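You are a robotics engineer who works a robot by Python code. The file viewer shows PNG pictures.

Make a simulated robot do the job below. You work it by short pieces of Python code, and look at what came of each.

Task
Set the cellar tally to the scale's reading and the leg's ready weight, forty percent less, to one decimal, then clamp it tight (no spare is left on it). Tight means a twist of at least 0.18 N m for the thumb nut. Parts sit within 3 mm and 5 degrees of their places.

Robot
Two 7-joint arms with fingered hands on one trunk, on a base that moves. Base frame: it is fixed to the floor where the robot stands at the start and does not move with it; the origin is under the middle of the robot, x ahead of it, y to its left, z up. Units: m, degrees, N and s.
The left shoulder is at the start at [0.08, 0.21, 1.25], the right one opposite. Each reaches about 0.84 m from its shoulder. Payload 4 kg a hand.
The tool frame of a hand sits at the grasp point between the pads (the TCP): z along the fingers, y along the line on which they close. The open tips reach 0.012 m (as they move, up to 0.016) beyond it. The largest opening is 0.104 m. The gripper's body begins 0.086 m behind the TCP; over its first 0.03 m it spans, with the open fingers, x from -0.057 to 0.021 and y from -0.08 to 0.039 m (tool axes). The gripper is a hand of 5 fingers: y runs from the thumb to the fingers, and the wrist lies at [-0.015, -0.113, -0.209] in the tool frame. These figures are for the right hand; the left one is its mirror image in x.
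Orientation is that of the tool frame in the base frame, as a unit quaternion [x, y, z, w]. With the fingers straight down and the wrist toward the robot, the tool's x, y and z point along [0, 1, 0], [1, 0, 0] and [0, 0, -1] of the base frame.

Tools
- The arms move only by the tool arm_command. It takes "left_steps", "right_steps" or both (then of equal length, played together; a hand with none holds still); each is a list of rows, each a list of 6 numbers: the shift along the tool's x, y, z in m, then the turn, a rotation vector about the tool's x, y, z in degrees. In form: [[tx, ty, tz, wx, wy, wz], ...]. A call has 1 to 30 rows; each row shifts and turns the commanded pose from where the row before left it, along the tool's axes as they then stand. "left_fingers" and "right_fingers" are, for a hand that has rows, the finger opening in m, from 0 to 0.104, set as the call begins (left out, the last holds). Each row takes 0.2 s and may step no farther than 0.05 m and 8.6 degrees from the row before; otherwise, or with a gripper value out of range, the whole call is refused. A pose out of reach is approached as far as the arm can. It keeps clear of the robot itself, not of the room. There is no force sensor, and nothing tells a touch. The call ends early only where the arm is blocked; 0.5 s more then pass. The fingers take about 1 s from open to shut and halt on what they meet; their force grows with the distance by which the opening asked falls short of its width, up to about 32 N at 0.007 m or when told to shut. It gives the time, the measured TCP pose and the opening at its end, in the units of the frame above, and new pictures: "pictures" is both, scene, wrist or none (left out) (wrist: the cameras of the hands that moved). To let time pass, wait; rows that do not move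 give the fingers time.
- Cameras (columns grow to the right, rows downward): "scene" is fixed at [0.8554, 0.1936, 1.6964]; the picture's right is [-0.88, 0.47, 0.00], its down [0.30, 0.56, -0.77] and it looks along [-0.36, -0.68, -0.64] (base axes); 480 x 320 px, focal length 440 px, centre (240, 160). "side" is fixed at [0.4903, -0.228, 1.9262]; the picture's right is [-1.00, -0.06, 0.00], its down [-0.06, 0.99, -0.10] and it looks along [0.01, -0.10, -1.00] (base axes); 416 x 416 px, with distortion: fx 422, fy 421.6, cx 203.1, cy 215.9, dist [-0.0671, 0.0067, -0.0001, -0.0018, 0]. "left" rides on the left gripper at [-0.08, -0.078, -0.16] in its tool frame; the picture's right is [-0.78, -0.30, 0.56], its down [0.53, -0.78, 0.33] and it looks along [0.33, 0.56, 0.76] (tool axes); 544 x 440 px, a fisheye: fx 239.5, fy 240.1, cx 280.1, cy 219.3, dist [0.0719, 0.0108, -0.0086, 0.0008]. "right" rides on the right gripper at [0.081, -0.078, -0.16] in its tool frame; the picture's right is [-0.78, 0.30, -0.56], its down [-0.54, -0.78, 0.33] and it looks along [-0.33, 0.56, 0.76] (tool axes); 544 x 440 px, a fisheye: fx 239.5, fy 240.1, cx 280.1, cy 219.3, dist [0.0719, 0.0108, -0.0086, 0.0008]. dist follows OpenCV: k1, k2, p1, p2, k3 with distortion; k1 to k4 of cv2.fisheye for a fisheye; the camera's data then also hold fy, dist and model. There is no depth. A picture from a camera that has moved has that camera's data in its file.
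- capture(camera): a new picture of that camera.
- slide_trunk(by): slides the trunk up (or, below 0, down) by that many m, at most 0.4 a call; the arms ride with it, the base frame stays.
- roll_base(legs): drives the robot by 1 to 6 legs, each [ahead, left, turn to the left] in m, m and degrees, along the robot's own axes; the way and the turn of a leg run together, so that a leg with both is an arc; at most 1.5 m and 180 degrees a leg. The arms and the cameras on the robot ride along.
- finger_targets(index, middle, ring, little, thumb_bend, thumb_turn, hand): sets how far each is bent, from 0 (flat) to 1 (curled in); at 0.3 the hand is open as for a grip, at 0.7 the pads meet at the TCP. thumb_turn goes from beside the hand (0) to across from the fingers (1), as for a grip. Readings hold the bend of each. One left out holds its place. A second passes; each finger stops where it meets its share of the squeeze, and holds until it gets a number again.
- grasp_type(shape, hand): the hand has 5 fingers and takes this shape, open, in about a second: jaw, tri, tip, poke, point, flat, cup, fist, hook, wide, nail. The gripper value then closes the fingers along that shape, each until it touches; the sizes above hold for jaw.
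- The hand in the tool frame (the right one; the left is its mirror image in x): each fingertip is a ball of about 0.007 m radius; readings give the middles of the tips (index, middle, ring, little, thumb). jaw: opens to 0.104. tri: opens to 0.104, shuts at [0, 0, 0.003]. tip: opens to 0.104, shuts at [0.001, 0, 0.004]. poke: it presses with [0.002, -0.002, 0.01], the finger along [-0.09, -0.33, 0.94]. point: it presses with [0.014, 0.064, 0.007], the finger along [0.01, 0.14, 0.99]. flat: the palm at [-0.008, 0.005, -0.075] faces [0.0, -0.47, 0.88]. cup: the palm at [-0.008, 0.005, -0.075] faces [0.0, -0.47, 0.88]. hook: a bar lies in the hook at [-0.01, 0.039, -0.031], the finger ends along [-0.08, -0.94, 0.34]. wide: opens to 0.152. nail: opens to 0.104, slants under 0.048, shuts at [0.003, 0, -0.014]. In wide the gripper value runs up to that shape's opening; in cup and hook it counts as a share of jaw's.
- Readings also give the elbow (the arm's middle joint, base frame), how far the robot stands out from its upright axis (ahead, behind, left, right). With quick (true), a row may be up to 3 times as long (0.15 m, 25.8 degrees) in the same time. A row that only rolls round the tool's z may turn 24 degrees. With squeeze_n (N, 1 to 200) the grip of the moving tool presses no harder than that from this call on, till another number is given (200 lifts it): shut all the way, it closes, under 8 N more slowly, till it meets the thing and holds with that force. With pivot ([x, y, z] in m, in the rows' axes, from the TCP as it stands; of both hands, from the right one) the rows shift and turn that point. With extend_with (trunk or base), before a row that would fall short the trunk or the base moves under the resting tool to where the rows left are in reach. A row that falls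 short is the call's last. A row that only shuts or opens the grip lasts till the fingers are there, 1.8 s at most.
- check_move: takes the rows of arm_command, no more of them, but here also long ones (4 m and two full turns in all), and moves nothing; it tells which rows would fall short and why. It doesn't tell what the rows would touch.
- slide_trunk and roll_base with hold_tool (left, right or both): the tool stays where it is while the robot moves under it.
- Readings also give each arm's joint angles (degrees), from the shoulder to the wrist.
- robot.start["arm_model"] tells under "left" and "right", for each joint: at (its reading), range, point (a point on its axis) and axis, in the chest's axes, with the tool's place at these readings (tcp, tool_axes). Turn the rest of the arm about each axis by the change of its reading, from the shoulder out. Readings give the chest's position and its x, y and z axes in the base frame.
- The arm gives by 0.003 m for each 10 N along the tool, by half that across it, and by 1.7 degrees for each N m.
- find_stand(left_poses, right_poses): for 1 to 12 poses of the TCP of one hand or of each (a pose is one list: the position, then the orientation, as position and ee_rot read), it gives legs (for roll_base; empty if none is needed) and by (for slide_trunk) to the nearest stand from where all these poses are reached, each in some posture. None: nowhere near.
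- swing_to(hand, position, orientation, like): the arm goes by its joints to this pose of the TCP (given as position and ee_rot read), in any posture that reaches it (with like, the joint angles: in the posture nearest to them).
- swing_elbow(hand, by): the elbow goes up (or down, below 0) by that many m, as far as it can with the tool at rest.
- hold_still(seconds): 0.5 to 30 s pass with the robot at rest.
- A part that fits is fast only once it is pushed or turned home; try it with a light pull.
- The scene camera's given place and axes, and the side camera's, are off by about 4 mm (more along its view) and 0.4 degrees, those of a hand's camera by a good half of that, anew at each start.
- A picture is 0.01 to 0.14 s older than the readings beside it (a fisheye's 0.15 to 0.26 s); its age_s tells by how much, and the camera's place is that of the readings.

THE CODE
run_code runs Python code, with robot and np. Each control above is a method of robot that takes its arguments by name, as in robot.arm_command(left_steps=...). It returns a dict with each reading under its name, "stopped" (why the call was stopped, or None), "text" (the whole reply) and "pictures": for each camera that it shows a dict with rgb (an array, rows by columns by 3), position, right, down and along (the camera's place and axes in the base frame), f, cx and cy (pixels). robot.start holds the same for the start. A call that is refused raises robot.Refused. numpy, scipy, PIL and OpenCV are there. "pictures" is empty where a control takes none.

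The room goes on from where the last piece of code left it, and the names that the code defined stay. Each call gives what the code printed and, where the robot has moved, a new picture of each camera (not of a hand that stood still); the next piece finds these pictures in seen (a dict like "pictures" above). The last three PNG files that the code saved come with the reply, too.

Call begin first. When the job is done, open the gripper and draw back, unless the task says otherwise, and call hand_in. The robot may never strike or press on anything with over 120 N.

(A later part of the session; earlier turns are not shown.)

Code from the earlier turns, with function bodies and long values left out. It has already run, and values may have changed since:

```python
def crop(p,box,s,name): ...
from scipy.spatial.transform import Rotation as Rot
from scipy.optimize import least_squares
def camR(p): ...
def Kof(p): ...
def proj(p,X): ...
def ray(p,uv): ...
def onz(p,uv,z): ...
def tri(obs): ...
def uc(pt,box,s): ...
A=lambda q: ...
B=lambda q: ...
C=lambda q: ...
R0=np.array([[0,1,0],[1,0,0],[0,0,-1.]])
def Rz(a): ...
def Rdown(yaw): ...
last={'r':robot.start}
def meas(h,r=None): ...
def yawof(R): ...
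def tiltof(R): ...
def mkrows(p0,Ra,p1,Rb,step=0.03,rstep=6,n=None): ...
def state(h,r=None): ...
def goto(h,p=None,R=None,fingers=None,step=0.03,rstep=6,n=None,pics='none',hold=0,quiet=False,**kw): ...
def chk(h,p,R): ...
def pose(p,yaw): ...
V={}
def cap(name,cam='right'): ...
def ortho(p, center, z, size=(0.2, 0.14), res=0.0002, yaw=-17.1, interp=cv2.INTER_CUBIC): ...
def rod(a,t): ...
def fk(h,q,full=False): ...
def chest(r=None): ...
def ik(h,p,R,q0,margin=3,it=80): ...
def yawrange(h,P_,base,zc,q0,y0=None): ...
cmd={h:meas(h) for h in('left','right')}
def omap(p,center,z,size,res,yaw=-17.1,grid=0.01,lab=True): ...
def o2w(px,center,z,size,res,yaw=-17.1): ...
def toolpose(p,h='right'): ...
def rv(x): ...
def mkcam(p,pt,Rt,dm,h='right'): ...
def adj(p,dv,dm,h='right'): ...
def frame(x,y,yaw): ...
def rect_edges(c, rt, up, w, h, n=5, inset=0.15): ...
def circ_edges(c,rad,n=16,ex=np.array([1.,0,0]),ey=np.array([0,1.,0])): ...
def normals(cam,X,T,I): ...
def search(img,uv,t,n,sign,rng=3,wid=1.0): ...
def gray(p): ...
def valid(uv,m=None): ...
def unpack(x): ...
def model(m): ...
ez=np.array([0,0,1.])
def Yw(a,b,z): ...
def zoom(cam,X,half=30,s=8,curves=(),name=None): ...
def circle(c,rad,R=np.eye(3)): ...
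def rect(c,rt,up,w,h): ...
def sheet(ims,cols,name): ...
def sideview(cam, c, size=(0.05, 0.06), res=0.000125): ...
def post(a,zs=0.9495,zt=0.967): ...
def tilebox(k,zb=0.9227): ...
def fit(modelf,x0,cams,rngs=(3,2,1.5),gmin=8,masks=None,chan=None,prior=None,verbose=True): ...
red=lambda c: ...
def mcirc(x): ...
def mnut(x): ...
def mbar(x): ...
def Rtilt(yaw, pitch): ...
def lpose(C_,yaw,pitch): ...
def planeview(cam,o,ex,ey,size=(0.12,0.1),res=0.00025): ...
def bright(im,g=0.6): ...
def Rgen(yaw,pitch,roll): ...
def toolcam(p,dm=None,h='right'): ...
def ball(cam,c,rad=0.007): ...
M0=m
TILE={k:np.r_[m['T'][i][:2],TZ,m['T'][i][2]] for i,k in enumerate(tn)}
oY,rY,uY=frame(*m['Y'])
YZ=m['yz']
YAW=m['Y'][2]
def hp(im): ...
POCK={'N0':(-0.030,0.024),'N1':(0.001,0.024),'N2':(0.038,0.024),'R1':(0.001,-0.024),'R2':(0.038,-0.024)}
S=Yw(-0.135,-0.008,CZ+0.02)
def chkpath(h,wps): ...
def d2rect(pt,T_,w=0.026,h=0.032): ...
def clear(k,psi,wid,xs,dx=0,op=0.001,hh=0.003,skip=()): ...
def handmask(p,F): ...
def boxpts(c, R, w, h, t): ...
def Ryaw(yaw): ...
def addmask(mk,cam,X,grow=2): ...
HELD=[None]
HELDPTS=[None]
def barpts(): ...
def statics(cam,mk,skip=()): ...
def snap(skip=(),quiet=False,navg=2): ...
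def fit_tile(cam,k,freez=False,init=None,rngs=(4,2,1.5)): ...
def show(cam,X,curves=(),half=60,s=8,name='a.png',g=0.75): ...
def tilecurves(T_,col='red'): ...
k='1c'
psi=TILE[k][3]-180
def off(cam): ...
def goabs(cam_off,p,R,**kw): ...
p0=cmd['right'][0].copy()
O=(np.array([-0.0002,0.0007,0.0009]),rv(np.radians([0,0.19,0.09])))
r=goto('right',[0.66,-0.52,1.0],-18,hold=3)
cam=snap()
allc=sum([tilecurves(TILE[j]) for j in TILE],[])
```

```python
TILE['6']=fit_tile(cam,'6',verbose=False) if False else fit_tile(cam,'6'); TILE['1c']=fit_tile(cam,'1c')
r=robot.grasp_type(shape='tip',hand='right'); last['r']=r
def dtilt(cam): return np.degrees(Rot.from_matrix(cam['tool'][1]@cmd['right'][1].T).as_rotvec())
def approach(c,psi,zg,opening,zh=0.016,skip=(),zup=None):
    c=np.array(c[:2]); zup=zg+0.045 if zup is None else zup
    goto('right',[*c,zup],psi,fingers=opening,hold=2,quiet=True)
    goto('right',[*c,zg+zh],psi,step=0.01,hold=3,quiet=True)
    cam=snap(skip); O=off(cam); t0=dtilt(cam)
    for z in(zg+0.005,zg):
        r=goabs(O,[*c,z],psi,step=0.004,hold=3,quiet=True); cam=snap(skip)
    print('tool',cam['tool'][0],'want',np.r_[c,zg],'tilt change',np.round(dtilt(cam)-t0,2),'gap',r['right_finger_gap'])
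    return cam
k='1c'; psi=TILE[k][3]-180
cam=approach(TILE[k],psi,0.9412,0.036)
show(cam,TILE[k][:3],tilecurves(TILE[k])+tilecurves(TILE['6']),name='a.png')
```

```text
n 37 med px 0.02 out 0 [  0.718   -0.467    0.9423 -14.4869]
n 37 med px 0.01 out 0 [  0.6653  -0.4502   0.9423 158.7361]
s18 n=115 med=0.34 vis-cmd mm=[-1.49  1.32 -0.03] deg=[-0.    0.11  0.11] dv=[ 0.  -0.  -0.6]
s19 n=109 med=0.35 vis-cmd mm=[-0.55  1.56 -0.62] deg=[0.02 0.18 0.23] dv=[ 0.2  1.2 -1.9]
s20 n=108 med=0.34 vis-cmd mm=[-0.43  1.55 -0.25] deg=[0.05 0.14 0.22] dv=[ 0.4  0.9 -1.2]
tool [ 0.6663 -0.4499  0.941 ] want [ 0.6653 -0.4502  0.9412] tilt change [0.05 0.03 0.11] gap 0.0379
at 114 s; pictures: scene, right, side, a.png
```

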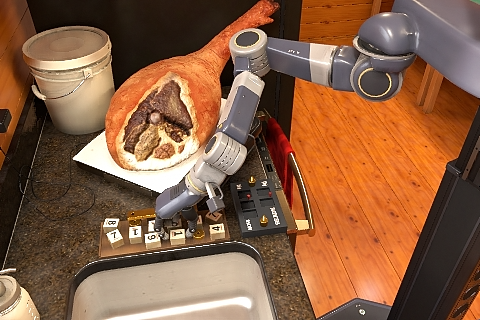

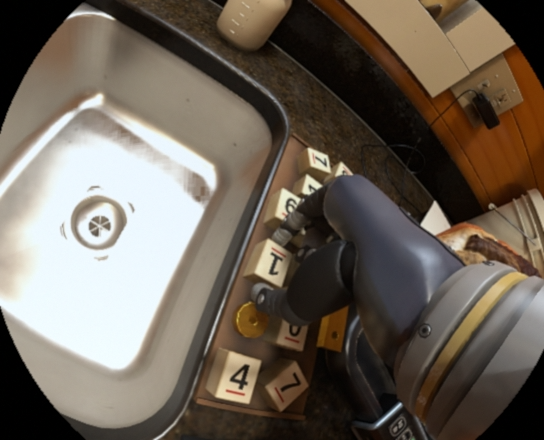

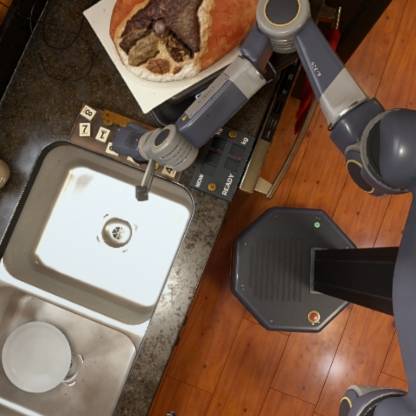

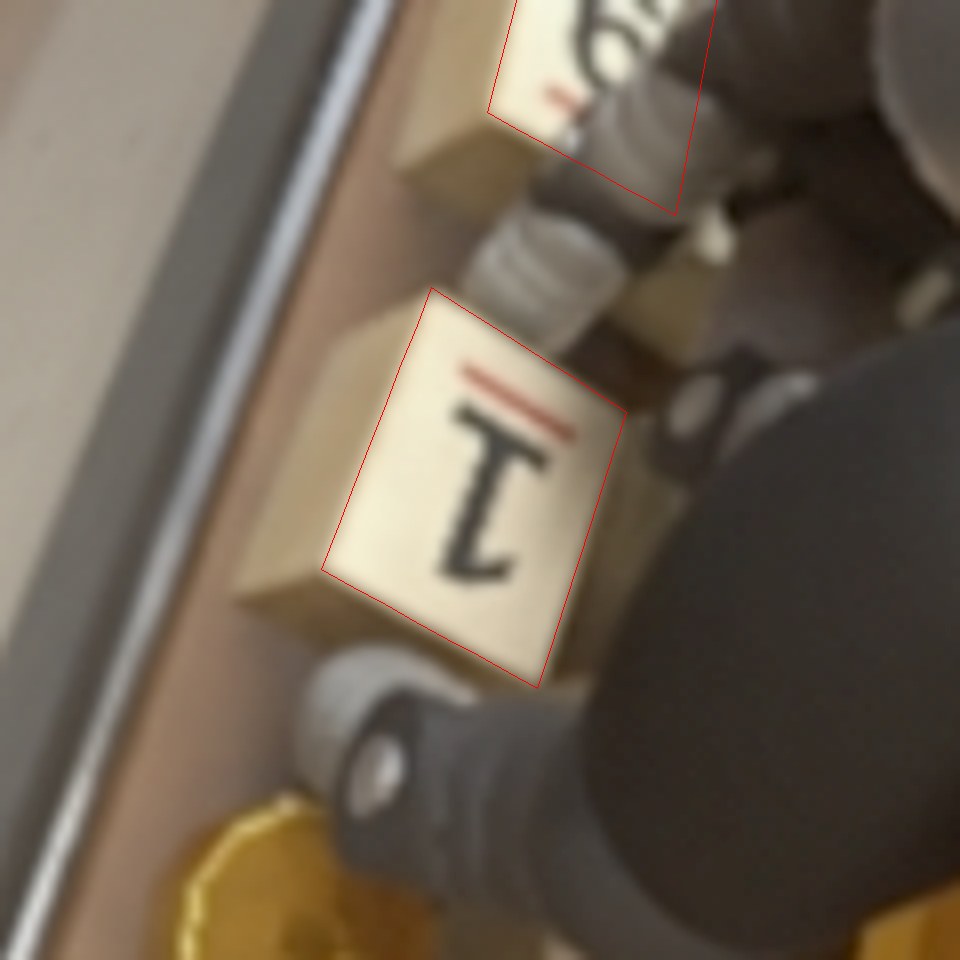

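```python
warm=lambda c:c['rgb'][...,0].astype(float)-c['rgb'][...,2].astype(float)
def fit_held(cam,init,rngs=(4,2.5,1.5),sp=(0.003,0.003,0.0015),sa=(3,3,5),bottom=True):
    # init=(c,R) of the tile in the tool frame; c = centre of top face; R columns right, up, normal
    tc=toolcam(cam); c0,Ra=init; x=np.zeros(6); g0=gray(cam); g1=red(cam)
    def mod(x):
        c=c0+x[:3]; R=rv(x[3:])@Ra; E=rect_edges(c,R[:,0],R[:,1],M0['tw'],M0['th'],11,0.08); kind=[0]*len(E)
        if bottom:
            for a,b,la,lb in((R[:,0],R[:,1],.026,.032),(R[:,0],-R[:,1],.026,.032),(R[:,1],R[:,0],.032,.026),(R[:,1],-R[:,0],.032,.026)):
                b0=rv(x[3:]).T@b
                if b0@(tc['position']-c0)>0.03:
                    for s in np.linspace(-.42,.42,9): E.append((c+a*la*s+b*lb/2-R[:,2]*0.02,a,R[:,2])); kind.append(1)
        return [np.array([e[i] for e in E]) for i in range(3)],np.array(kind)
    for rng in rngs:
        (X,T,I),kind=mod(x); uv,t,n=normals(tc,X,T,I); q,g=search(g0,uv,t,n,np.ones(len(X)),rng,0.7)
        q1,gb=search(g1,uv,t,n,np.ones(len(X)),min(rng,2),0.7); q[kind==1]=q1[kind==1]; g[kind==1]=gb[kind==1]
        ok=valid(uv,cam['mask'])&(g>np.where(kind==0,14,10)); w=np.where(kind==0,0.2,0.35)
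        f=lambda x:np.r_[((proj(tc,mod(x)[0][0][ok])-q[ok])*n[ok]).sum(1)/w[ok],x[:3]/np.array(sp),x[3:]/np.radians(sa)]
        s=least_squares(f,x,loss='cauchy',x_scale=[1e-3]*3+[2e-2]*3); x=s.x
    c=c0+x[:3]; R=rv(x[3:])@Ra
    print(f"held n={(ok&(kind==0)).sum()}+{(ok&(kind==1)).sum()} med={np.median(np.abs(s.fun)):.2f} c_mm={np.round(c*1e3,2)} change mm={np.round(x[:3]*1e3,2)} deg={np.round(np.degrees(x[3:]),2)}")
    return c,R
def heldcurves(cam,H):
    pt,Rt=cam['tool']; c=pt+Rt@H[0]; R=Rt@H[1]
    return [(rect(c,R[:,0],R[:,1],.026,.032),'red'),(rect(c-0.02*R[:,2],R[:,0],R[:,1],.026,.032),'cyan')]
def grip_lift(k,cam,n=8,dz=0.035):
    global H
    r=goto('right',fingers=0.0,squeeze_n=n,hold=5,quiet=True); print('gap',r['right_finger_gap'],r['right_fingertips'][0],r['right_fingertips'][4])
    pt,Rt=cam['tool']; H=(Rt.T@(TILE[k][:3]-pt),Rt.T@Ryaw(TILE[k][3])); HELD[0]=k; HELDPTS[0]=boxpts(*H,.026,.032,.02)
    c2=snap(); H=fit_held(c2,H,bottom=False,sa=(1,1,5))
    goto('right',cmd['right'][0]+[0,0,0.008],step=0.004,quiet=True)
    r=goto('right',cmd['right'][0]+[0,0,dz-0.008],step=0.01,hold=3)
    c3=snap(); H=fit_held(c3,H,bottom=False); HELDPTS[0]=boxpts(*H,.026,.032,.02)
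    return c3
cam=grip_lift(k,cam)
show(cam,cam['tool'][0]-[0,0,0.005],heldcurves(cam,H))
```

```text
gap 0.0272 [0.0003, 0.0209, 0.0036] [0.0001, -0.0206, 0.0035]
s21 n=90 med=0.37 vis-cmd mm=[-0.21  1.57  0.07] deg=[0.02 0.13 0.24] dv=[ 0.5  0.9 -1.2]
held n=26+0 med=0.45 c_mm=[-0.99  0.25 -0.86] change mm=[-0.39  1.16  0.43] deg=[ 1.45 -0.11  0.71]
right t=117.5 p=[ 0.6667 -0.4515  0.9747] yaw=-21.1 tilt=0.3 gap=0.0257 err_mm=[-0.  -0.  -1.5] err_deg=[-0.32  0.17  0.28] q=[52.8, 87.0, -101.4, 98.6, 48.3, -68.1, 78.5] stop=None
s22 n=110 med=0.34 vis-cmd mm=[-0.21  1.3  -0.2 ] deg=[-0.05  0.18  0.25] dv=[-1.   0.1 -0.3]
held n=20+0 med=0.49 c_mm=[-1.11  1.02 -0.91] change mm=[-0.12  0.76 -0.06] deg=[-5.36 -0.55 -2.95]
at 118 s; pictures: scene, right, side, a.png
```

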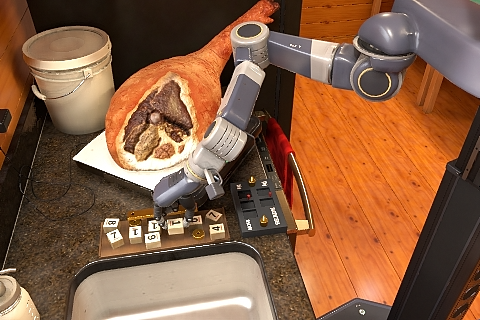

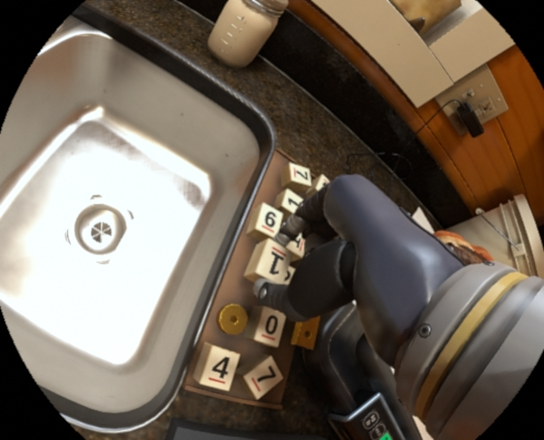

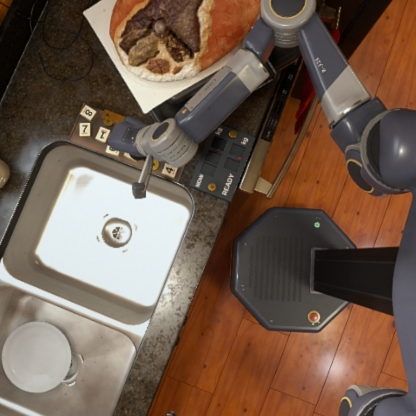

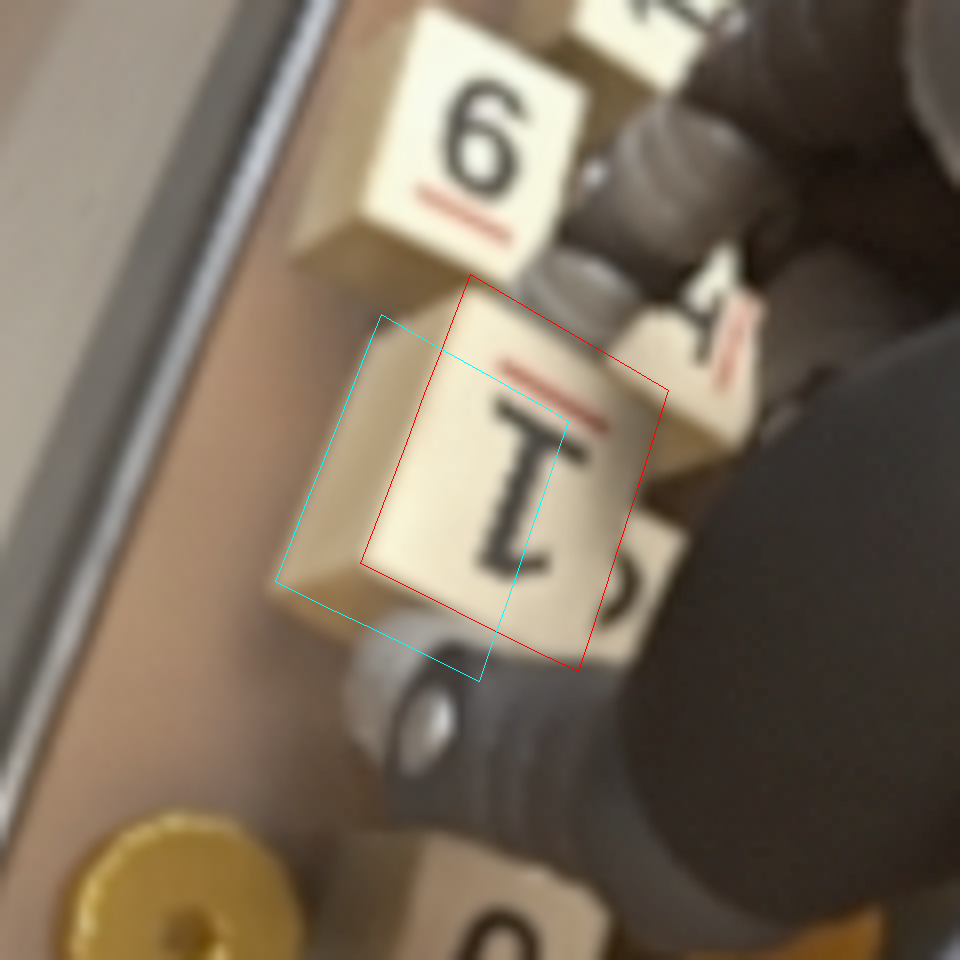

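```python
H=(np.array([-0.001,0.0003,-0.001]),Rdown(psi).T@Ryaw(TILE[k][3]))
r=goto('right',[*cmd['right'][0][:2],1.0],step=0.015,quiet=True)
r=goto('right',[*S[:2],1.0],20,step=0.025,quiet=True)
r=goto('right',[*S[:2],0.99],110,step=0.025,hold=1); print(r['right_elbow'])
r=goto('right',[*S[:2],0.945],110,step=0.012,hold=3)
cam=snap(); H=fit_held(cam,H); HELDPTS[0]=boxpts(*H,.026,.032,.02)
show(cam,cam['tool'][0]-[0,0,0.005],heldcurves(cam,H))
```

```text
right t=124.2 p=[ 0.4909 -0.3201  0.9895] yaw=110.1 tilt=0.2 gap=0.0257 err_mm=[-0.5  0.9 -0.5] err_deg=[-0.09 -0.13  0.15] q=[54.8, 86.4, -95.8, 102.3, 119.7, -69.5, -70.1] stop=None
[0.3571, -0.6568, 1.2247]
right t=125.6 p=[ 0.4917 -0.3199  0.9431] yaw=110.0 tilt=0.0 gap=0.0257 err_mm=[ 0.3  1.1 -1.9] err_deg=[0.   0.   0.04] q=[54.2, 81.4, -102.1, 100.1, 115.0, -65.3, -73.4] stop=None
s23 n=132 med=0.24 vis-cmd mm=[-2.92  0.77 -0.72] deg=[-0.   -0.01  0.21] dv=[-0.9 -0.4 -0.8]
held n=25+12 med=0.46 c_mm=[-1.16 -0.61 -1.75] change mm=[-0.16 -0.91 -0.75] deg=[ 0.8   2.19 -0.19]
at 126 s; pictures: scene, right, side, a.png
```

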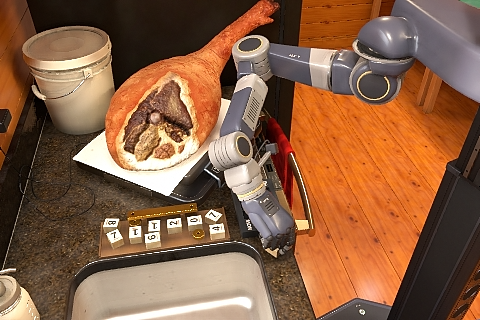

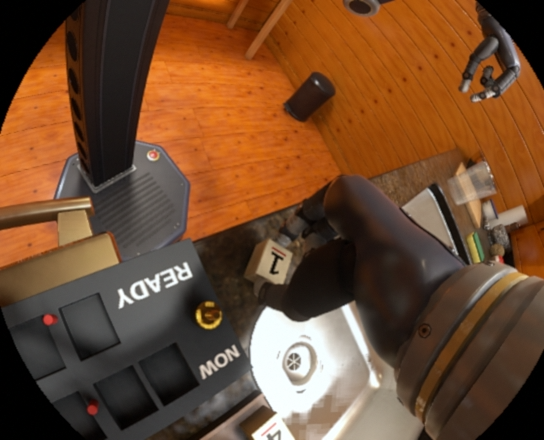

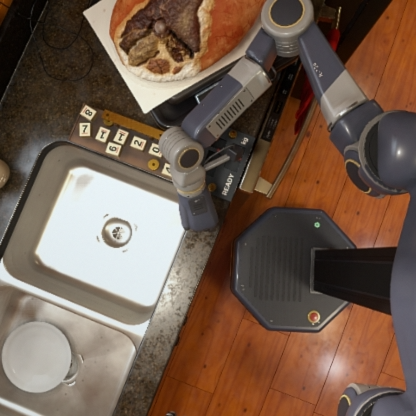

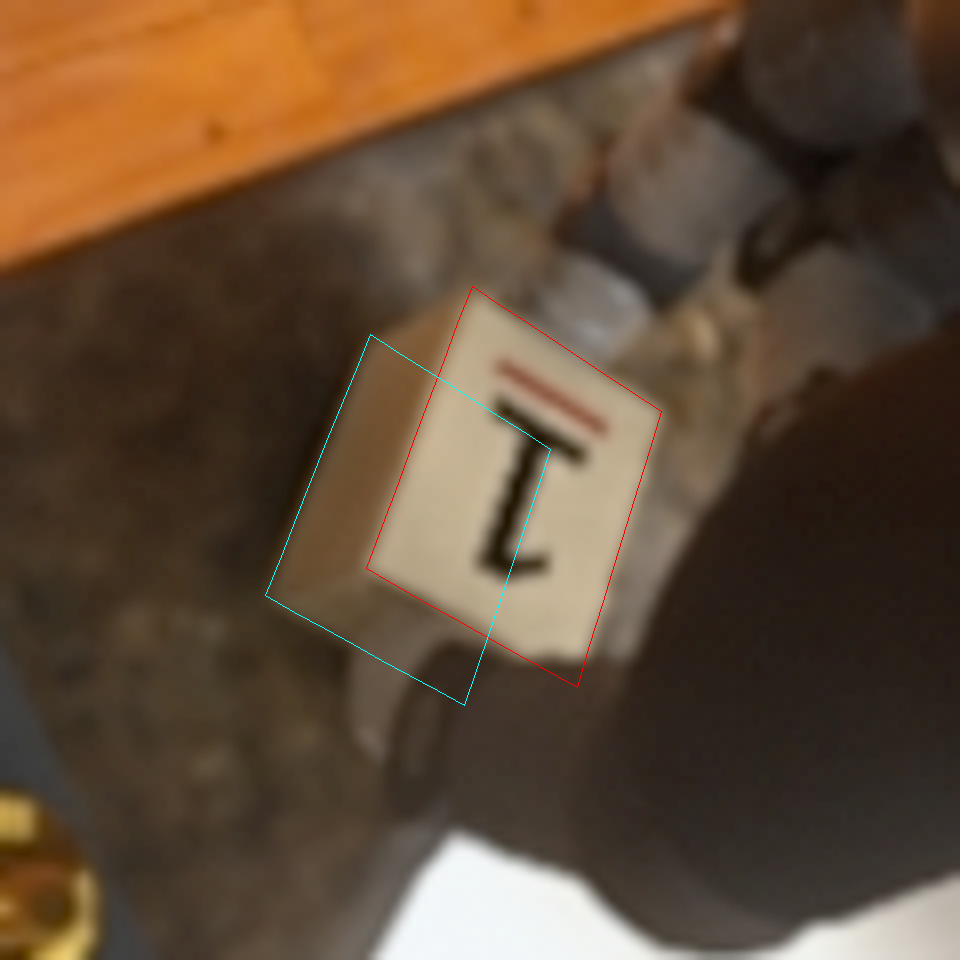

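```python
t0=dtilt(cam); O=off(cam); p0=cmd['right'][0].copy()
for z in(0.936,0.934,0.9325,0.9313):
    r=goto('right',[p0[0],p0[1],z-O[0][2]],step=0.004,hold=3,quiet=True); cam=snap(); print('   z',round(cam['tool'][0][2],4),'dtilt',np.round(dtilt(cam)-t0,2))
    if np.linalg.norm((dtilt(cam)-t0)[:2])>0.25: break
H=fit_held(cam,H)
show(cam,cam['tool'][0]-[0,0,0.005],heldcurves(cam,H))
```

```text
s24 n=131 med=0.23 vis-cmd mm=[-2.87  0.3  -1.66] deg=[-0.13  0.05  0.16] dv=[-1.8  1.1 -0.7]
   z 0.9351 dtilt [-0.13  0.06 -0.05]
s25 n=127 med=0.23 vis-cmd mm=[-2.76  1.05 -1.05] deg=[-0.12  0.02  0.18] dv=[ 0.   0.2 -0.3]
   z 0.9337 dtilt [-0.12  0.04 -0.03]
s26 n=124 med=0.23 vis-cmd mm=[-3.    0.92 -0.14] deg=[-0.06  0.07  0.14] dv=[-0.7  0.4 -1.1]
   z 0.9331 dtilt [-0.06  0.08 -0.07]
s27 n=125 med=0.23 vis-cmd mm=[-2.87  0.81  0.66] deg=[-0.02  0.09  0.18] dv=[-0.7  0.5 -1.1]
   z 0.9327 dtilt [-0.02  0.11 -0.03]
held n=26+12 med=0.27 c_mm=[-1.11 -0.63 -2.93] change mm=[ 0.05 -0.02 -1.18] deg=[ 0.1  -0.02  0.14]
at 130 s; pictures: scene, right, side, a.png
```

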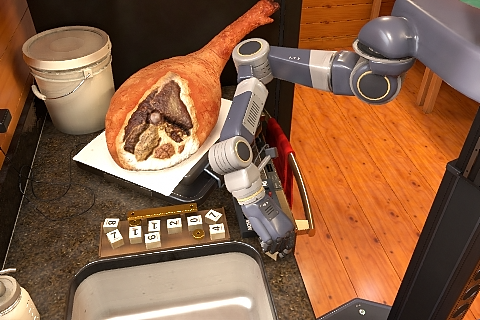

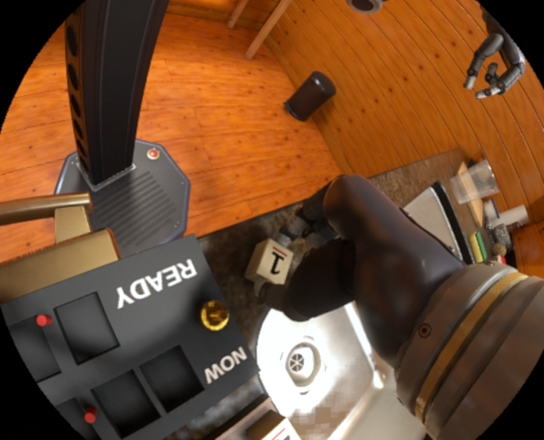

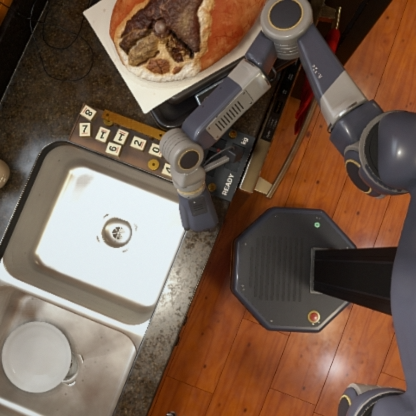

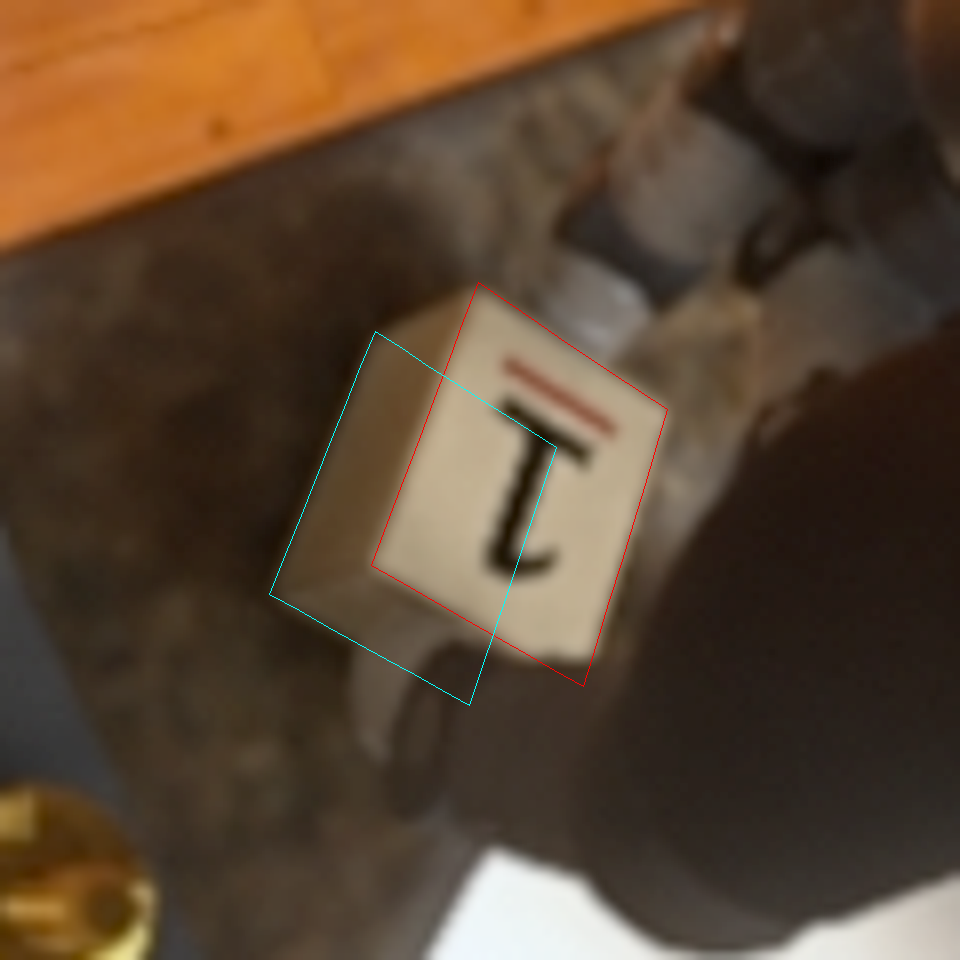

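```python
def held_world(cam,H):
    pt,Rt=cam['tool']; c=pt+Rt@H[0]; R=Rt@H[1]; return c,R,np.degrees(np.arctan2(R[1,1]-R[0,0]*0+R[0,0],R[0,1]-R[1,0]))
def release(k,cam,ztop,opening=0.04):
    c,R,yw=held_world(cam,H); TILE[k]=np.r_[c[:2],ztop,yw]
    r=goto('right',cmd['right'][0]+[0,0,0.0007],fingers=opening,hold=4,quiet=True); HELD[0]=None; HELDPTS[0]=None
    r=goto('right',cmd['right'][0]+[0,0,0.02],step=0.007,hold=3,quiet=True)
    cam=snap(skip=(k,)); T_=fit_tile(cam,k); print('moved',np.round((T_-TILE[k])*[1e3,1e3,1e3,1],2)); TILE[k]=T_
    return cam
cam=release(k,cam,0.9343); c1=cam
r=goto('right',[*S[:2],0.99],step=0.015,quiet=True)
r=goto('right',[*S[:2],0.99],20,hold=2); c2=snap(skip=(k,))
r=goto('right',[*S[:2],0.975],-68,hold=3); c3=snap(skip=(k,))
def fit_tile_multi(cams,k,rngs=(4,2,1.5)):
    def mod(x):
        o,rt,up=frame(x[0],x[1],x[3]); e=rect_edges(o+ez*x[2],rt,up,M0['tw'],M0['th'],9,0.1); return e,[1]*len(e)
    return fit(mod,TILE[k],cams,rngs,12,[c['mask'] for c in cams])
TILE[k]=fit_tile_multi([c1,c2,c3],k)
sheet([show(c,TILE[k][:3],tilecurves(TILE[k]),half=40,s=5,name=None) for c in(c1,c2,c3)],3,'a.png')
```

```text
s28 n=131 med=0.24 vis-cmd mm=[-3.92  0.72 -2.37] deg=[-0.1   0.03  0.19] dv=[-1.5  1.1 -1.3]
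n 31 med px 0.112 out 0 [  0.4903  -0.3205   0.9343 -69.4662]
moved [ 0.52 -0.11 -0.    0.31]
right t=137.4 p=[ 0.4912 -0.3194  0.9885] yaw=19.6 tilt=0.3 gap=0.0391 err_mm=[-0.2  1.6 -1.5] err_deg=[ 0.32  0.06 -0.37] q=[59.6, 83.7, -104.6, 133.9, 41.8, -65.0, 65.5] stop=None
s29 n=130 med=0.44 vis-cmd mm=[-0.19  2.16 -1.63] deg=[ 0.39  0.02 -0.23] dv=[-0.   0.4 -0.4]
right t=141.7 p=[ 0.4913 -0.3208  0.9722] yaw=-67.7 tilt=0.1 gap=0.0391 err_mm=[-0.1  0.2 -2.8] err_deg=[-0.11 -0.02  0.26] q=[18.5, 84.9, -102.9, 112.2, 68.9, -115.5, 161.3] stop=None
s30 n=141 med=0.36 vis-cmd mm=[-0.54  1.25 -1.32] deg=[ 0.14 -0.26  0.32] dv=[ 0.8 -0.1 -0.3]
n 90 med px 0.109 out 3 [  0.4904  -0.3205   0.9345 -69.7191]
at 142 s; pictures: scene, right, side, a.png
```

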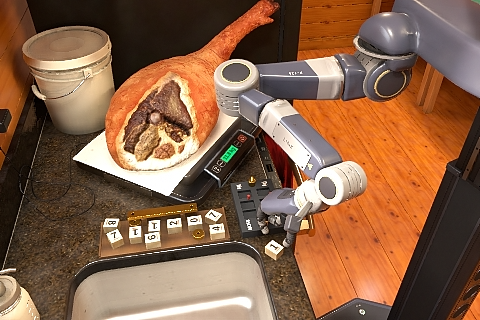

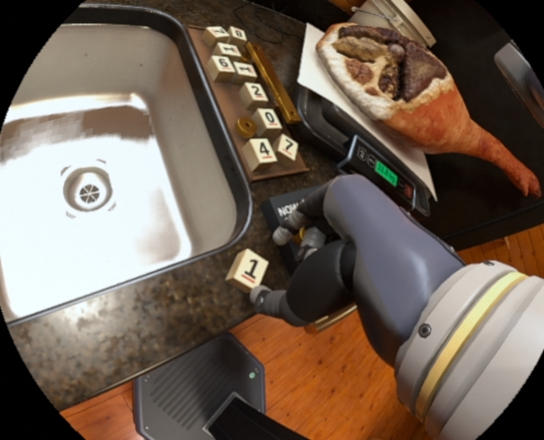

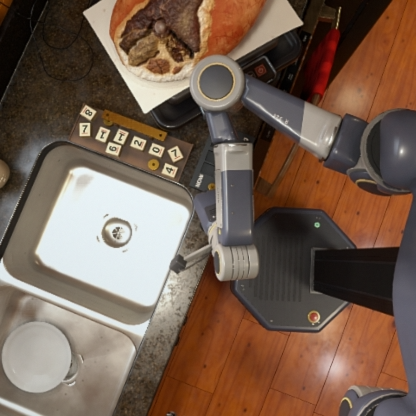

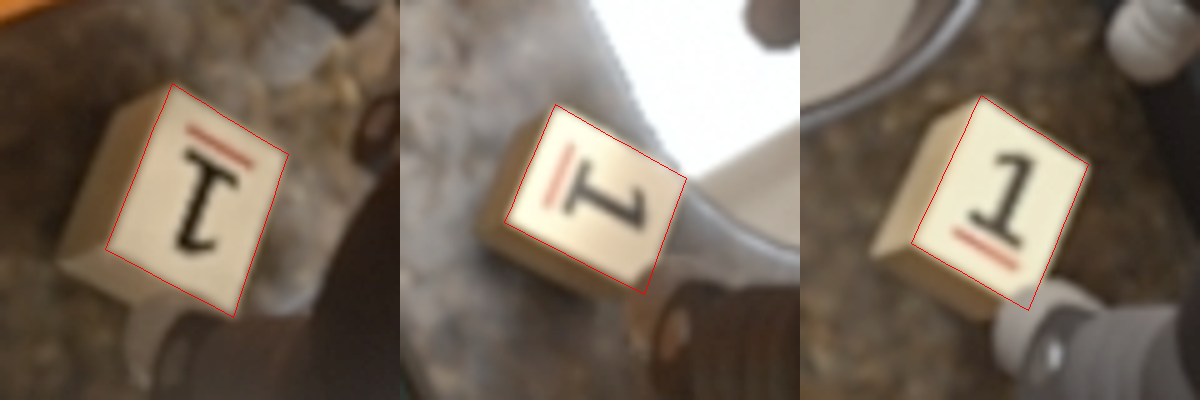

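```python
psi=TILE[k][3]
cam=approach(TILE[k],psi,0.9335,0.040,skip=(k,),zup=0.97)
cam=grip_lift(k,cam,dz=0.06)
a,b=POCK['N0']
r=goto('right',Yw(a,b,0.995),YAW,step=0.02,quiet=True)
r=goto('right',Yw(a,b,0.965),YAW,step=0.01,hold=3)
cam=snap(); H=fit_held(cam,H); HELDPTS[0]=boxpts(*H,.026,.032,.02)
def pockcurves(pk): a,b=POCK[pk]; return [(rect(Yw(a,b,YZ),rY,uY,M0['pw'],M0['ph']),'lime')]
def poserr(cam,H,pk):
    c,R,yw=held_world(cam,H); bc=c-0.02*R[:,2]; a,b=POCK[pk]; e=bc-Yw(a,b,YZ)
    print(f"bottom centre vs pocket mm: right {e@rY*1e3:.2f} up {e@uY*1e3:.2f} z {e[2]*1e3:.2f}; yaw {yw-YAW:.2f}; lean right {np.degrees(R[:,2]@rY):.1f} up {np.degrees(R[:,2]@uY):.1f}")
    return e,yw-YAW,R
poserr(cam,H,'N0')
show(cam,cam['tool'][0]-[0,0,0.01],heldcurves(cam,H)+pockcurves('N0')+pockcurves('N1'))
```

```text
s31 n=156 med=0.36 vis-cmd mm=[ 0.39  0.53 -1.06] deg=[ 0.23 -0.15  0.29] dv=[-0.3  0.7  0.7]
s32 n=163 med=0.37 vis-cmd mm=[ 0.38  1.11 -1.36] deg=[ 0.18 -0.2   0.07] dv=[-1.1  1.1  0.3]
s33 n=163 med=0.64 vis-cmd mm=[-0.75  1.04 -1.29] deg=[ 0.22 -0.25  0.06] dv=[-0.2  0.3  0.8]
tool [ 0.4893 -0.32    0.9333] want [ 0.4904 -0.3205  0.9335] tilt change [-0.01 -0.1  -0.23] gap 0.0391
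gap 0.0293 [0.0003, 0.0193, 0.004] [-0.0005, -0.0233, 0.0035]
s34 n=165 med=0.64 vis-cmd mm=[-0.87  1.1  -1.21] deg=[ 0.27 -0.23  0.08] dv=[-0.3  0.3  0.8]
held n=29+0 med=0.29 c_mm=[ 0.85 -1.04 -1.31] change mm=[-0.04 -1.91 -0.1 ] deg=[-0.65 -0.98  0.19]
right t=150.9 p=[ 0.4897 -0.3192  0.9932] yaw=-70.1 tilt=0.3 gap=0.0293 err_mm=[-0.3  1.9 -1.4] err_deg=[-0.02 -0.08 -0.07] q=[13.9, 102.8, -111.2, 112.0, 85.4, -101.9, 165.8] stop=None
s35 n=152 med=0.35 vis-cmd mm=[-0.45  1.45 -0.02] deg=[ 0.14 -0.06 -0.  ] dv=[ 0.5 -0.7  0.4]
held n=28+0 med=0.28 c_mm=[ 0.66 -0.73 -0.76] change mm=[-0.19  0.32  0.55] deg=[-0.32 -0.65  0.05]
right t=153.9 p=[ 0.4881 -0.3801  0.9638] yaw=-41.3 tilt=0.4 gap=0.0266 err_mm=[-1.  50.6 -1.2] err_deg=[ -0.35  -0.11 -23.18] q=[33.0, 101.0, -119.6, 128.8, 55.4, -89.4, 143.5] stop=None
s36 n=146 med=0.67 vis-cmd mm=[-1.44 50.93 -1.62] deg=[ -0.29  -0.18 -23.06] dv=[-0.7  0.6 -0.2]
held n=23+5 med=0.39 c_mm=[ 2.2   1.39 -1.14] change mm=[ 1.54  2.11 -0.38] deg=[ 2.18  6.14 -0.12]
bottom centre vs pocket mm: right -50.93 up -14.83 z 8.24; yaw -22.97; lean right 4.3 up -0.8
at 154 s; pictures: scene, right, side, a.png
```

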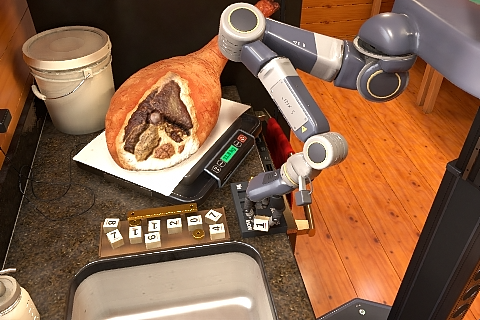

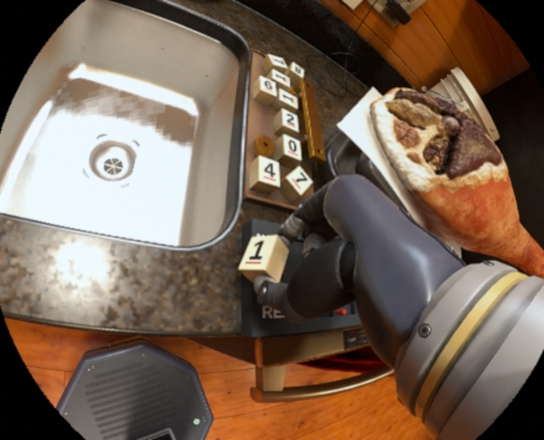

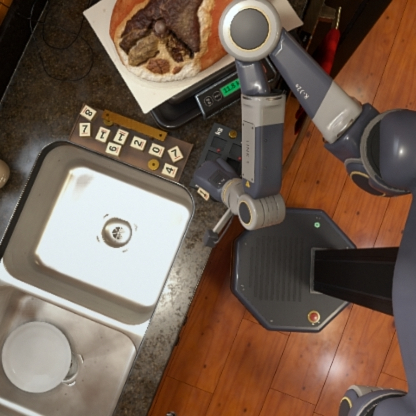

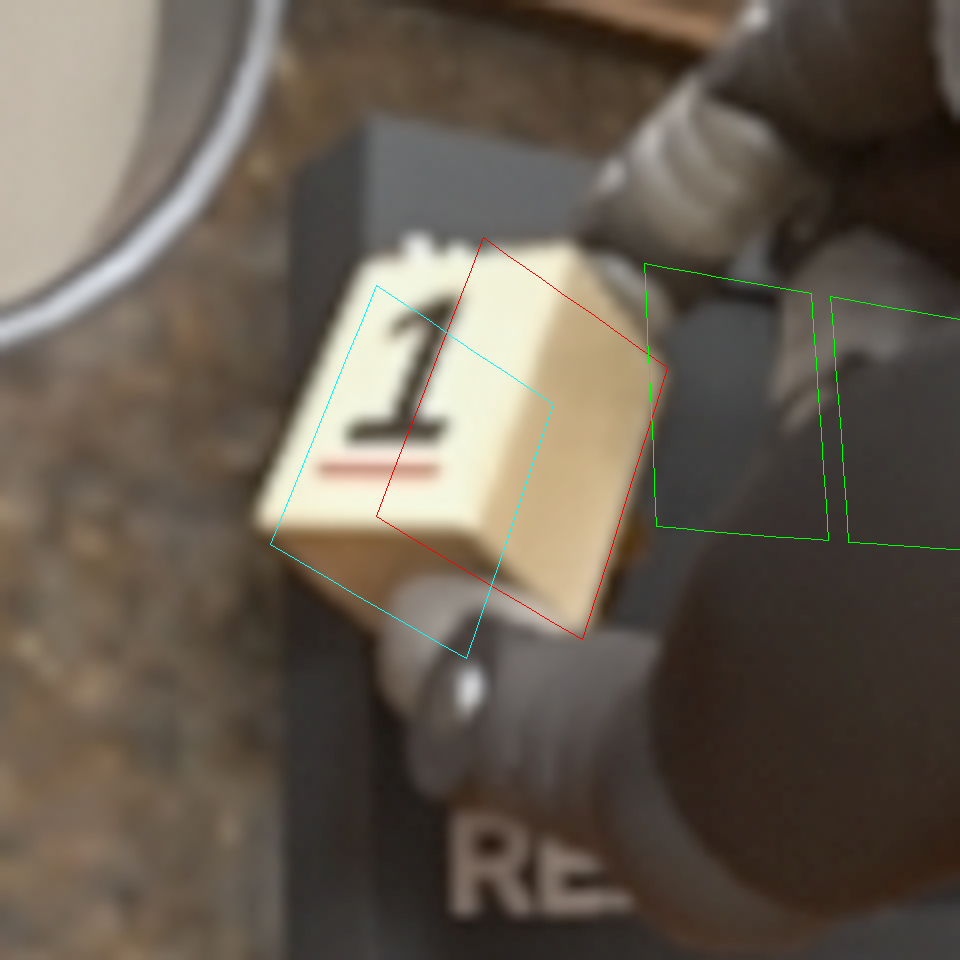

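```python
_arm=robot.arm_command
def goto(h,p=None,R=None,fingers=None,step=0.03,rstep=6,n=None,pics='none',hold=0,quiet=False,tol=0.005,atol=2.0,**kw):
    p0,Ra=cmd[h]; p=p0 if p is None else np.array(p,float); R=Ra if R is None else (Rdown(R) if np.isscalar(R) else R)
    rows=mkrows(p0,Ra,p,R,step,rstep,n)+[[0.]*6]*hold
    while rows:
        a={h+'_steps':rows[:30]}; rows=rows[30:]
        if fingers is not None: a[h+'_fingers']=float(fingers)
        r=robot.arm_command(**a,**kw); last['r']=r
        extra=[l for l in r['text'].split('\n') if l.split(':')[0] not in KEYS]
        if r['stopped'] or extra:
            print('NOTE',r['stopped'],extra)
            if r['stopped'] or any('short' in l for l in extra): cmd[h]=meas(h); state(h); raise RuntimeError('stopped or short')
    cmd[h]=(p,R); pm,Rm=meas(h)
    if np.linalg.norm(pm-p)>tol or np.degrees(Rot.from_matrix(Rm@R.T).magnitude())>atol:
        state(h); raise RuntimeError('pose not reached')
    if not quiet: state(h)
    return r
KEYS={l.split(':')[0] for l in robot.start['text'].split('\n')}
print([l for l in last['r']['text'].split('\n') if l.split(':')[0] not in KEYS], last['r'].keys())
cmd['right']=(meas('right')[0],Rdown(yawof(meas('right')[1])))
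r=goto('right',cmd['right'][0]+[0,0,0.035],step=0.006,hold=3)
cam=snap()
H0=(np.array([0.0007,-0.0008,-0.001]),R0.T@Ryaw(0)); pv=np.array([0,0,0.0037])
def swing(H,ang): Q=rv(np.radians([0,ang,0])); return (pv+Q@(H[0]-pv),Q@H[1])
sheet([show(cam,cam['tool'][0]-[0,0,0.005],heldcurves(cam,swing(H0,a)),half=40,s=5,name=None) for a in(-45,-55,-65)],3,'a.png')
```

```text
["right joints allow a turn about the tool's z of: [50.0, -10.0]"] dict_keys(['stopped', 'text', 'time', 'left_position', 'left_ee_rot', 'left_finger_gap', 'left_shape', 'left_bend', 'left_fingertips', 'left_joint angles', 'left_elbow', 'right_position', 'right_ee_rot', 'right_finger_gap', 'right_shape', 'right_bend', 'right_fingertips', 'right_joint angles', 'right_elbow', "right joints allow a turn about the tool's z of", 'trunk travel left (down, up)', 'robot x, y, heading', 'stands out', 'chest position', 'chest axes', 'pictures'])
NOTE None ["right joints allow a turn about the tool's z of: [50.0, 0.0]"]
right t=155.8 p=[ 0.4872 -0.3811  0.9973] yaw=-41.3 tilt=0.3 gap=0.0242 err_mm=[-0.9 -1.  -1.5] err_deg=[-0.3   0.11  0.  ] q=[36.2, 105.2, -111.5, 130.7, 61.9, -91.6, 139.0] stop=None
s37 n=150 med=0.63 vis-cmd mm=[-0.01 -1.26 -0.24] deg=[-0.21 -0.02  0.1 ] dv=[-0.5 -0.7 -0.5]
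at 156 s; pictures: scene, right, side, a.png
```

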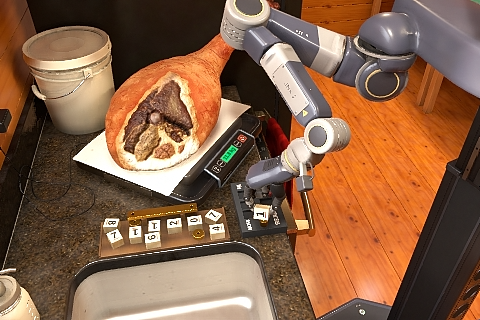

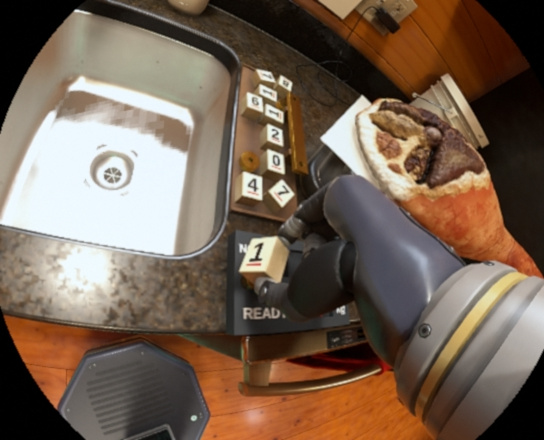

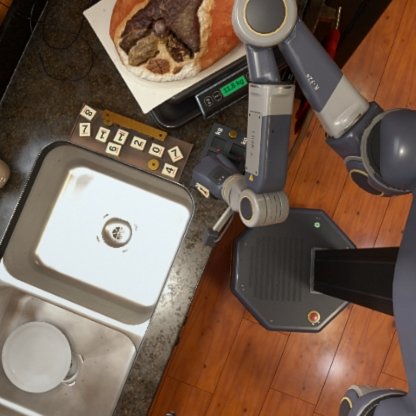

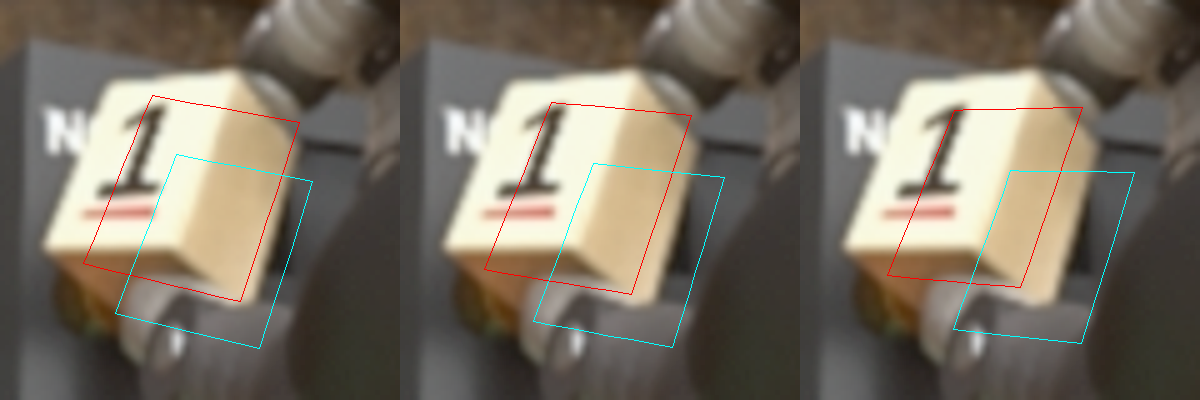

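```python
im,(x0,y0)=zoom(cam,cam['tool'][0]-[0,0,0.005],40,5); tc=toolcam(cam)
pts=np.array([uc(q,(x0,y0),5) for q in[(112,83),(236,70),(177,248),(46,247),(297,138),(258,305)]])
L=np.array([[-13,16,0],[13,16,0],[13,-16,0],[-13,-16,0],[13,16,-20],[13,-16,-20]])*1e-3
Hs=swing(H0,-70)
f=lambda x:(proj(tc,Hs[0]+x[:3]+L@(rv(x[3:])@Hs[1]).T)-pts).ravel()
s=least_squares(f,np.zeros(6),x_scale=[1e-3]*3+[2e-2]*3); print(np.round(s.fun,1))
H=(Hs[0]+s.x[:3],rv(s.x[3:])@Hs[1]); print(H, np.degrees(Rot.from_matrix(H[1]@H0[1].T).as_rotvec()))
F=np.array(last['r']['right_fingertips']); print('tips in tile frame mm',(F[[0,4]]-H[0])@H[1]*1e3)
show(cam,cam['tool'][0]-[0,0,0.0],heldcurves(cam,H),half=45,s=10)
```

```text
[ 0.   0.2  0.1 -0.6  0.5 -0.3  0.7  0.6  0.2 -0.5 -1.5  0.6]
(array([0.0136, 0.0002, 0.0018]), array([[-0.3722,  0.019 ,  0.9279],
       [ 0.0563,  0.9984,  0.0022],
       [-0.9264,  0.0531, -0.3727]])) [  2.0284 -68.094   -2.766 ]
tips in tile frame mm [[  4.0282  17.1209 -13.7386]
 [  3.9531 -20.4374 -12.4611]]
at 156 s; pictures: a.png
```

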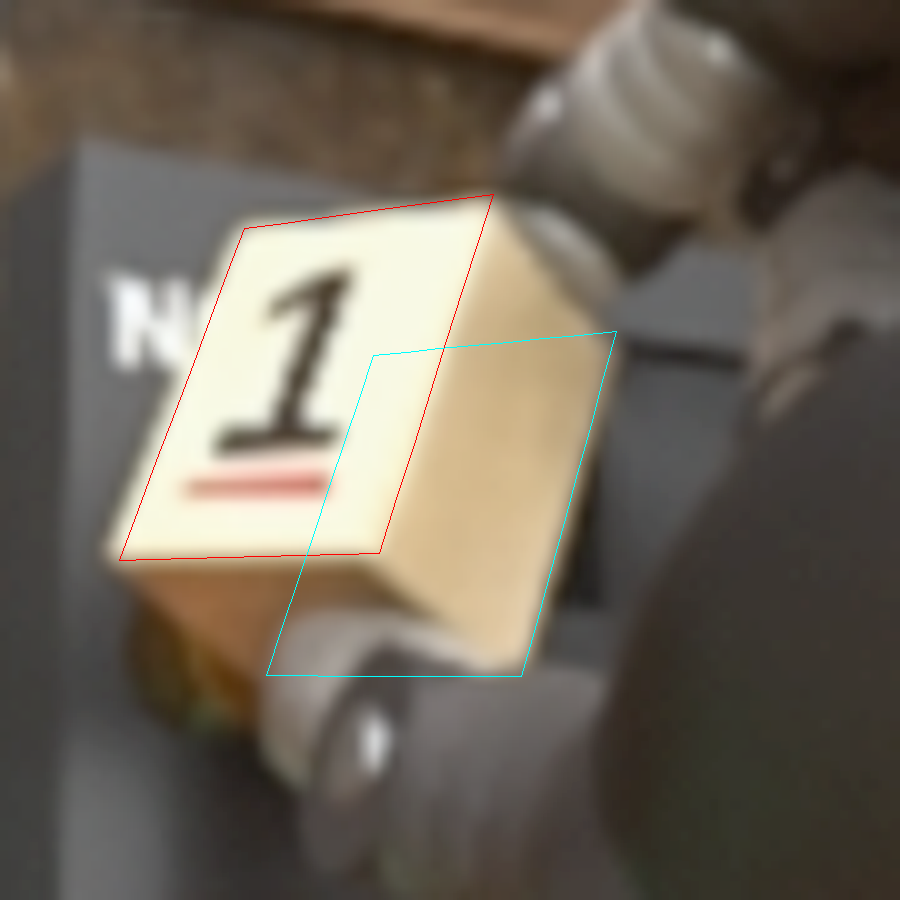

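```python
def chkpath(h,wps,step=0.03,rstep=6):
    p0,Ra=cmd[h]; rows=[]
    for p,R in wps:
        R=Rdown(R) if np.isscalar(R) else R; p=np.array(p,float); rows+=mkrows(p0,Ra,p,R,step,rstep); p0,Ra=p,R
    return robot.check_move(**{h+'_steps':rows[:30]})['text'].split('\n')[0]
print(last['r']['right_elbow'],last['r']['chest position'])
pc=cmd['right'][0]
print(chkpath('right',[(pc,-18)]))
print(chkpath('right',[(Yw(*POCK['N0'],0.995),-18)]))
print(chkpath('right',[(Yw(-0.18,-0.008,0.995),-41),(Yw(-0.18,-0.008,0.925),-41)]))
print(chkpath('right',[(Yw(-0.18,-0.008,0.995),-18),(Yw(-0.18,-0.008,0.925),-18)]))
```

```text
[0.4233, -0.5853, 1.3374] [0.1225, -0.1889, 1.2526]
every row is in reach
every row is in reach
every row is in reach
every row is in reach
at 156 s; pictures: scene, side
```

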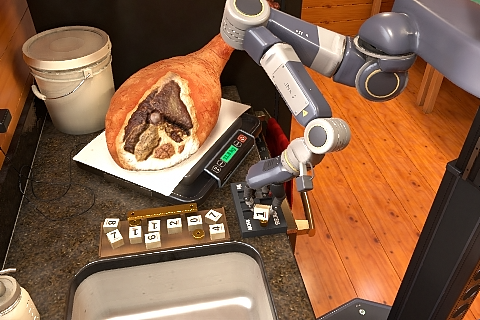

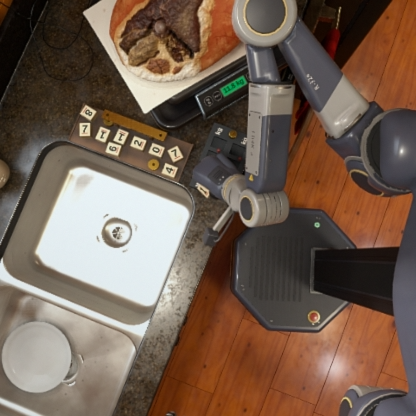

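```python
KEYS|={"right joints allow a turn about the tool's z of","left joints allow a turn about the tool's z of"}
HELDPTS[0]=boxpts(*H,.026,.032,.02)
r=goto('right',Yw(-0.175,-0.008,0.998),YAW,step=0.015,rstep=4,hold=1)
r=goto('right',Yw(-0.175,-0.008,0.945),YAW,step=0.01,hold=3)
cam=snap(); H=fit_held(cam,H,bottom=False,rngs=(2.5,1.5)); 
def lowest(cam,H):
    c,R,_=held_world(cam,H); X=np.array([c+R@np.array([a*.013,b*.016,-z*.02]) for a in(-1,1) for b in(-1,1) for z in(0,1)]); return X[np.argsort(X[:,2])[:2]],np.degrees(np.arccos(R[2,2]))
print(lowest(cam,H),cam['tool'][0])
show(cam,cam['tool'][0],heldcurves(cam,H),half=60,s=8)
```

```text
right t=157.6 p=[ 0.5035 -0.2846  0.9972] yaw=-18.1 tilt=0.5 gap=0.0245 err_mm=[-0.3 -1.6 -0.8] err_deg=[-0.48  0.08  0.01] q=[22.1, 104.0, -110.1, 125.6, 58.4, -86.8, 126.8] stop=None
right t=159.5 p=[ 0.503  -0.2849  0.9438] yaw=-18.1 tilt=0.3 gap=0.0254 err_mm=[-0.8 -1.9 -1.2] err_deg=[-0.25 -0.04  0.01] q=[19.3, 95.6, -120.3, 122.2, 47.2, -84.9, 131.9] stop=None
s38 n=11 med=0.30 vis-cmd mm=[-0.91 -0.3  -0.84] deg=[-0.41  0.02  0.06] dv=[-0.5 -0.3  0.6]
held n=34+0 med=0.34 c_mm=[14.01  0.91  1.71] change mm=[ 0.38  0.7  -0.09] deg=[1.26 2.58 3.98]
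(array([[ 0.5171, -0.2875,  0.9212],
       [ 0.4872, -0.2762,  0.9235]]), np.float64(65.97233353075585)) [ 0.5029 -0.2833  0.9442]
at 160 s; pictures: scene, right, side, a.png
```

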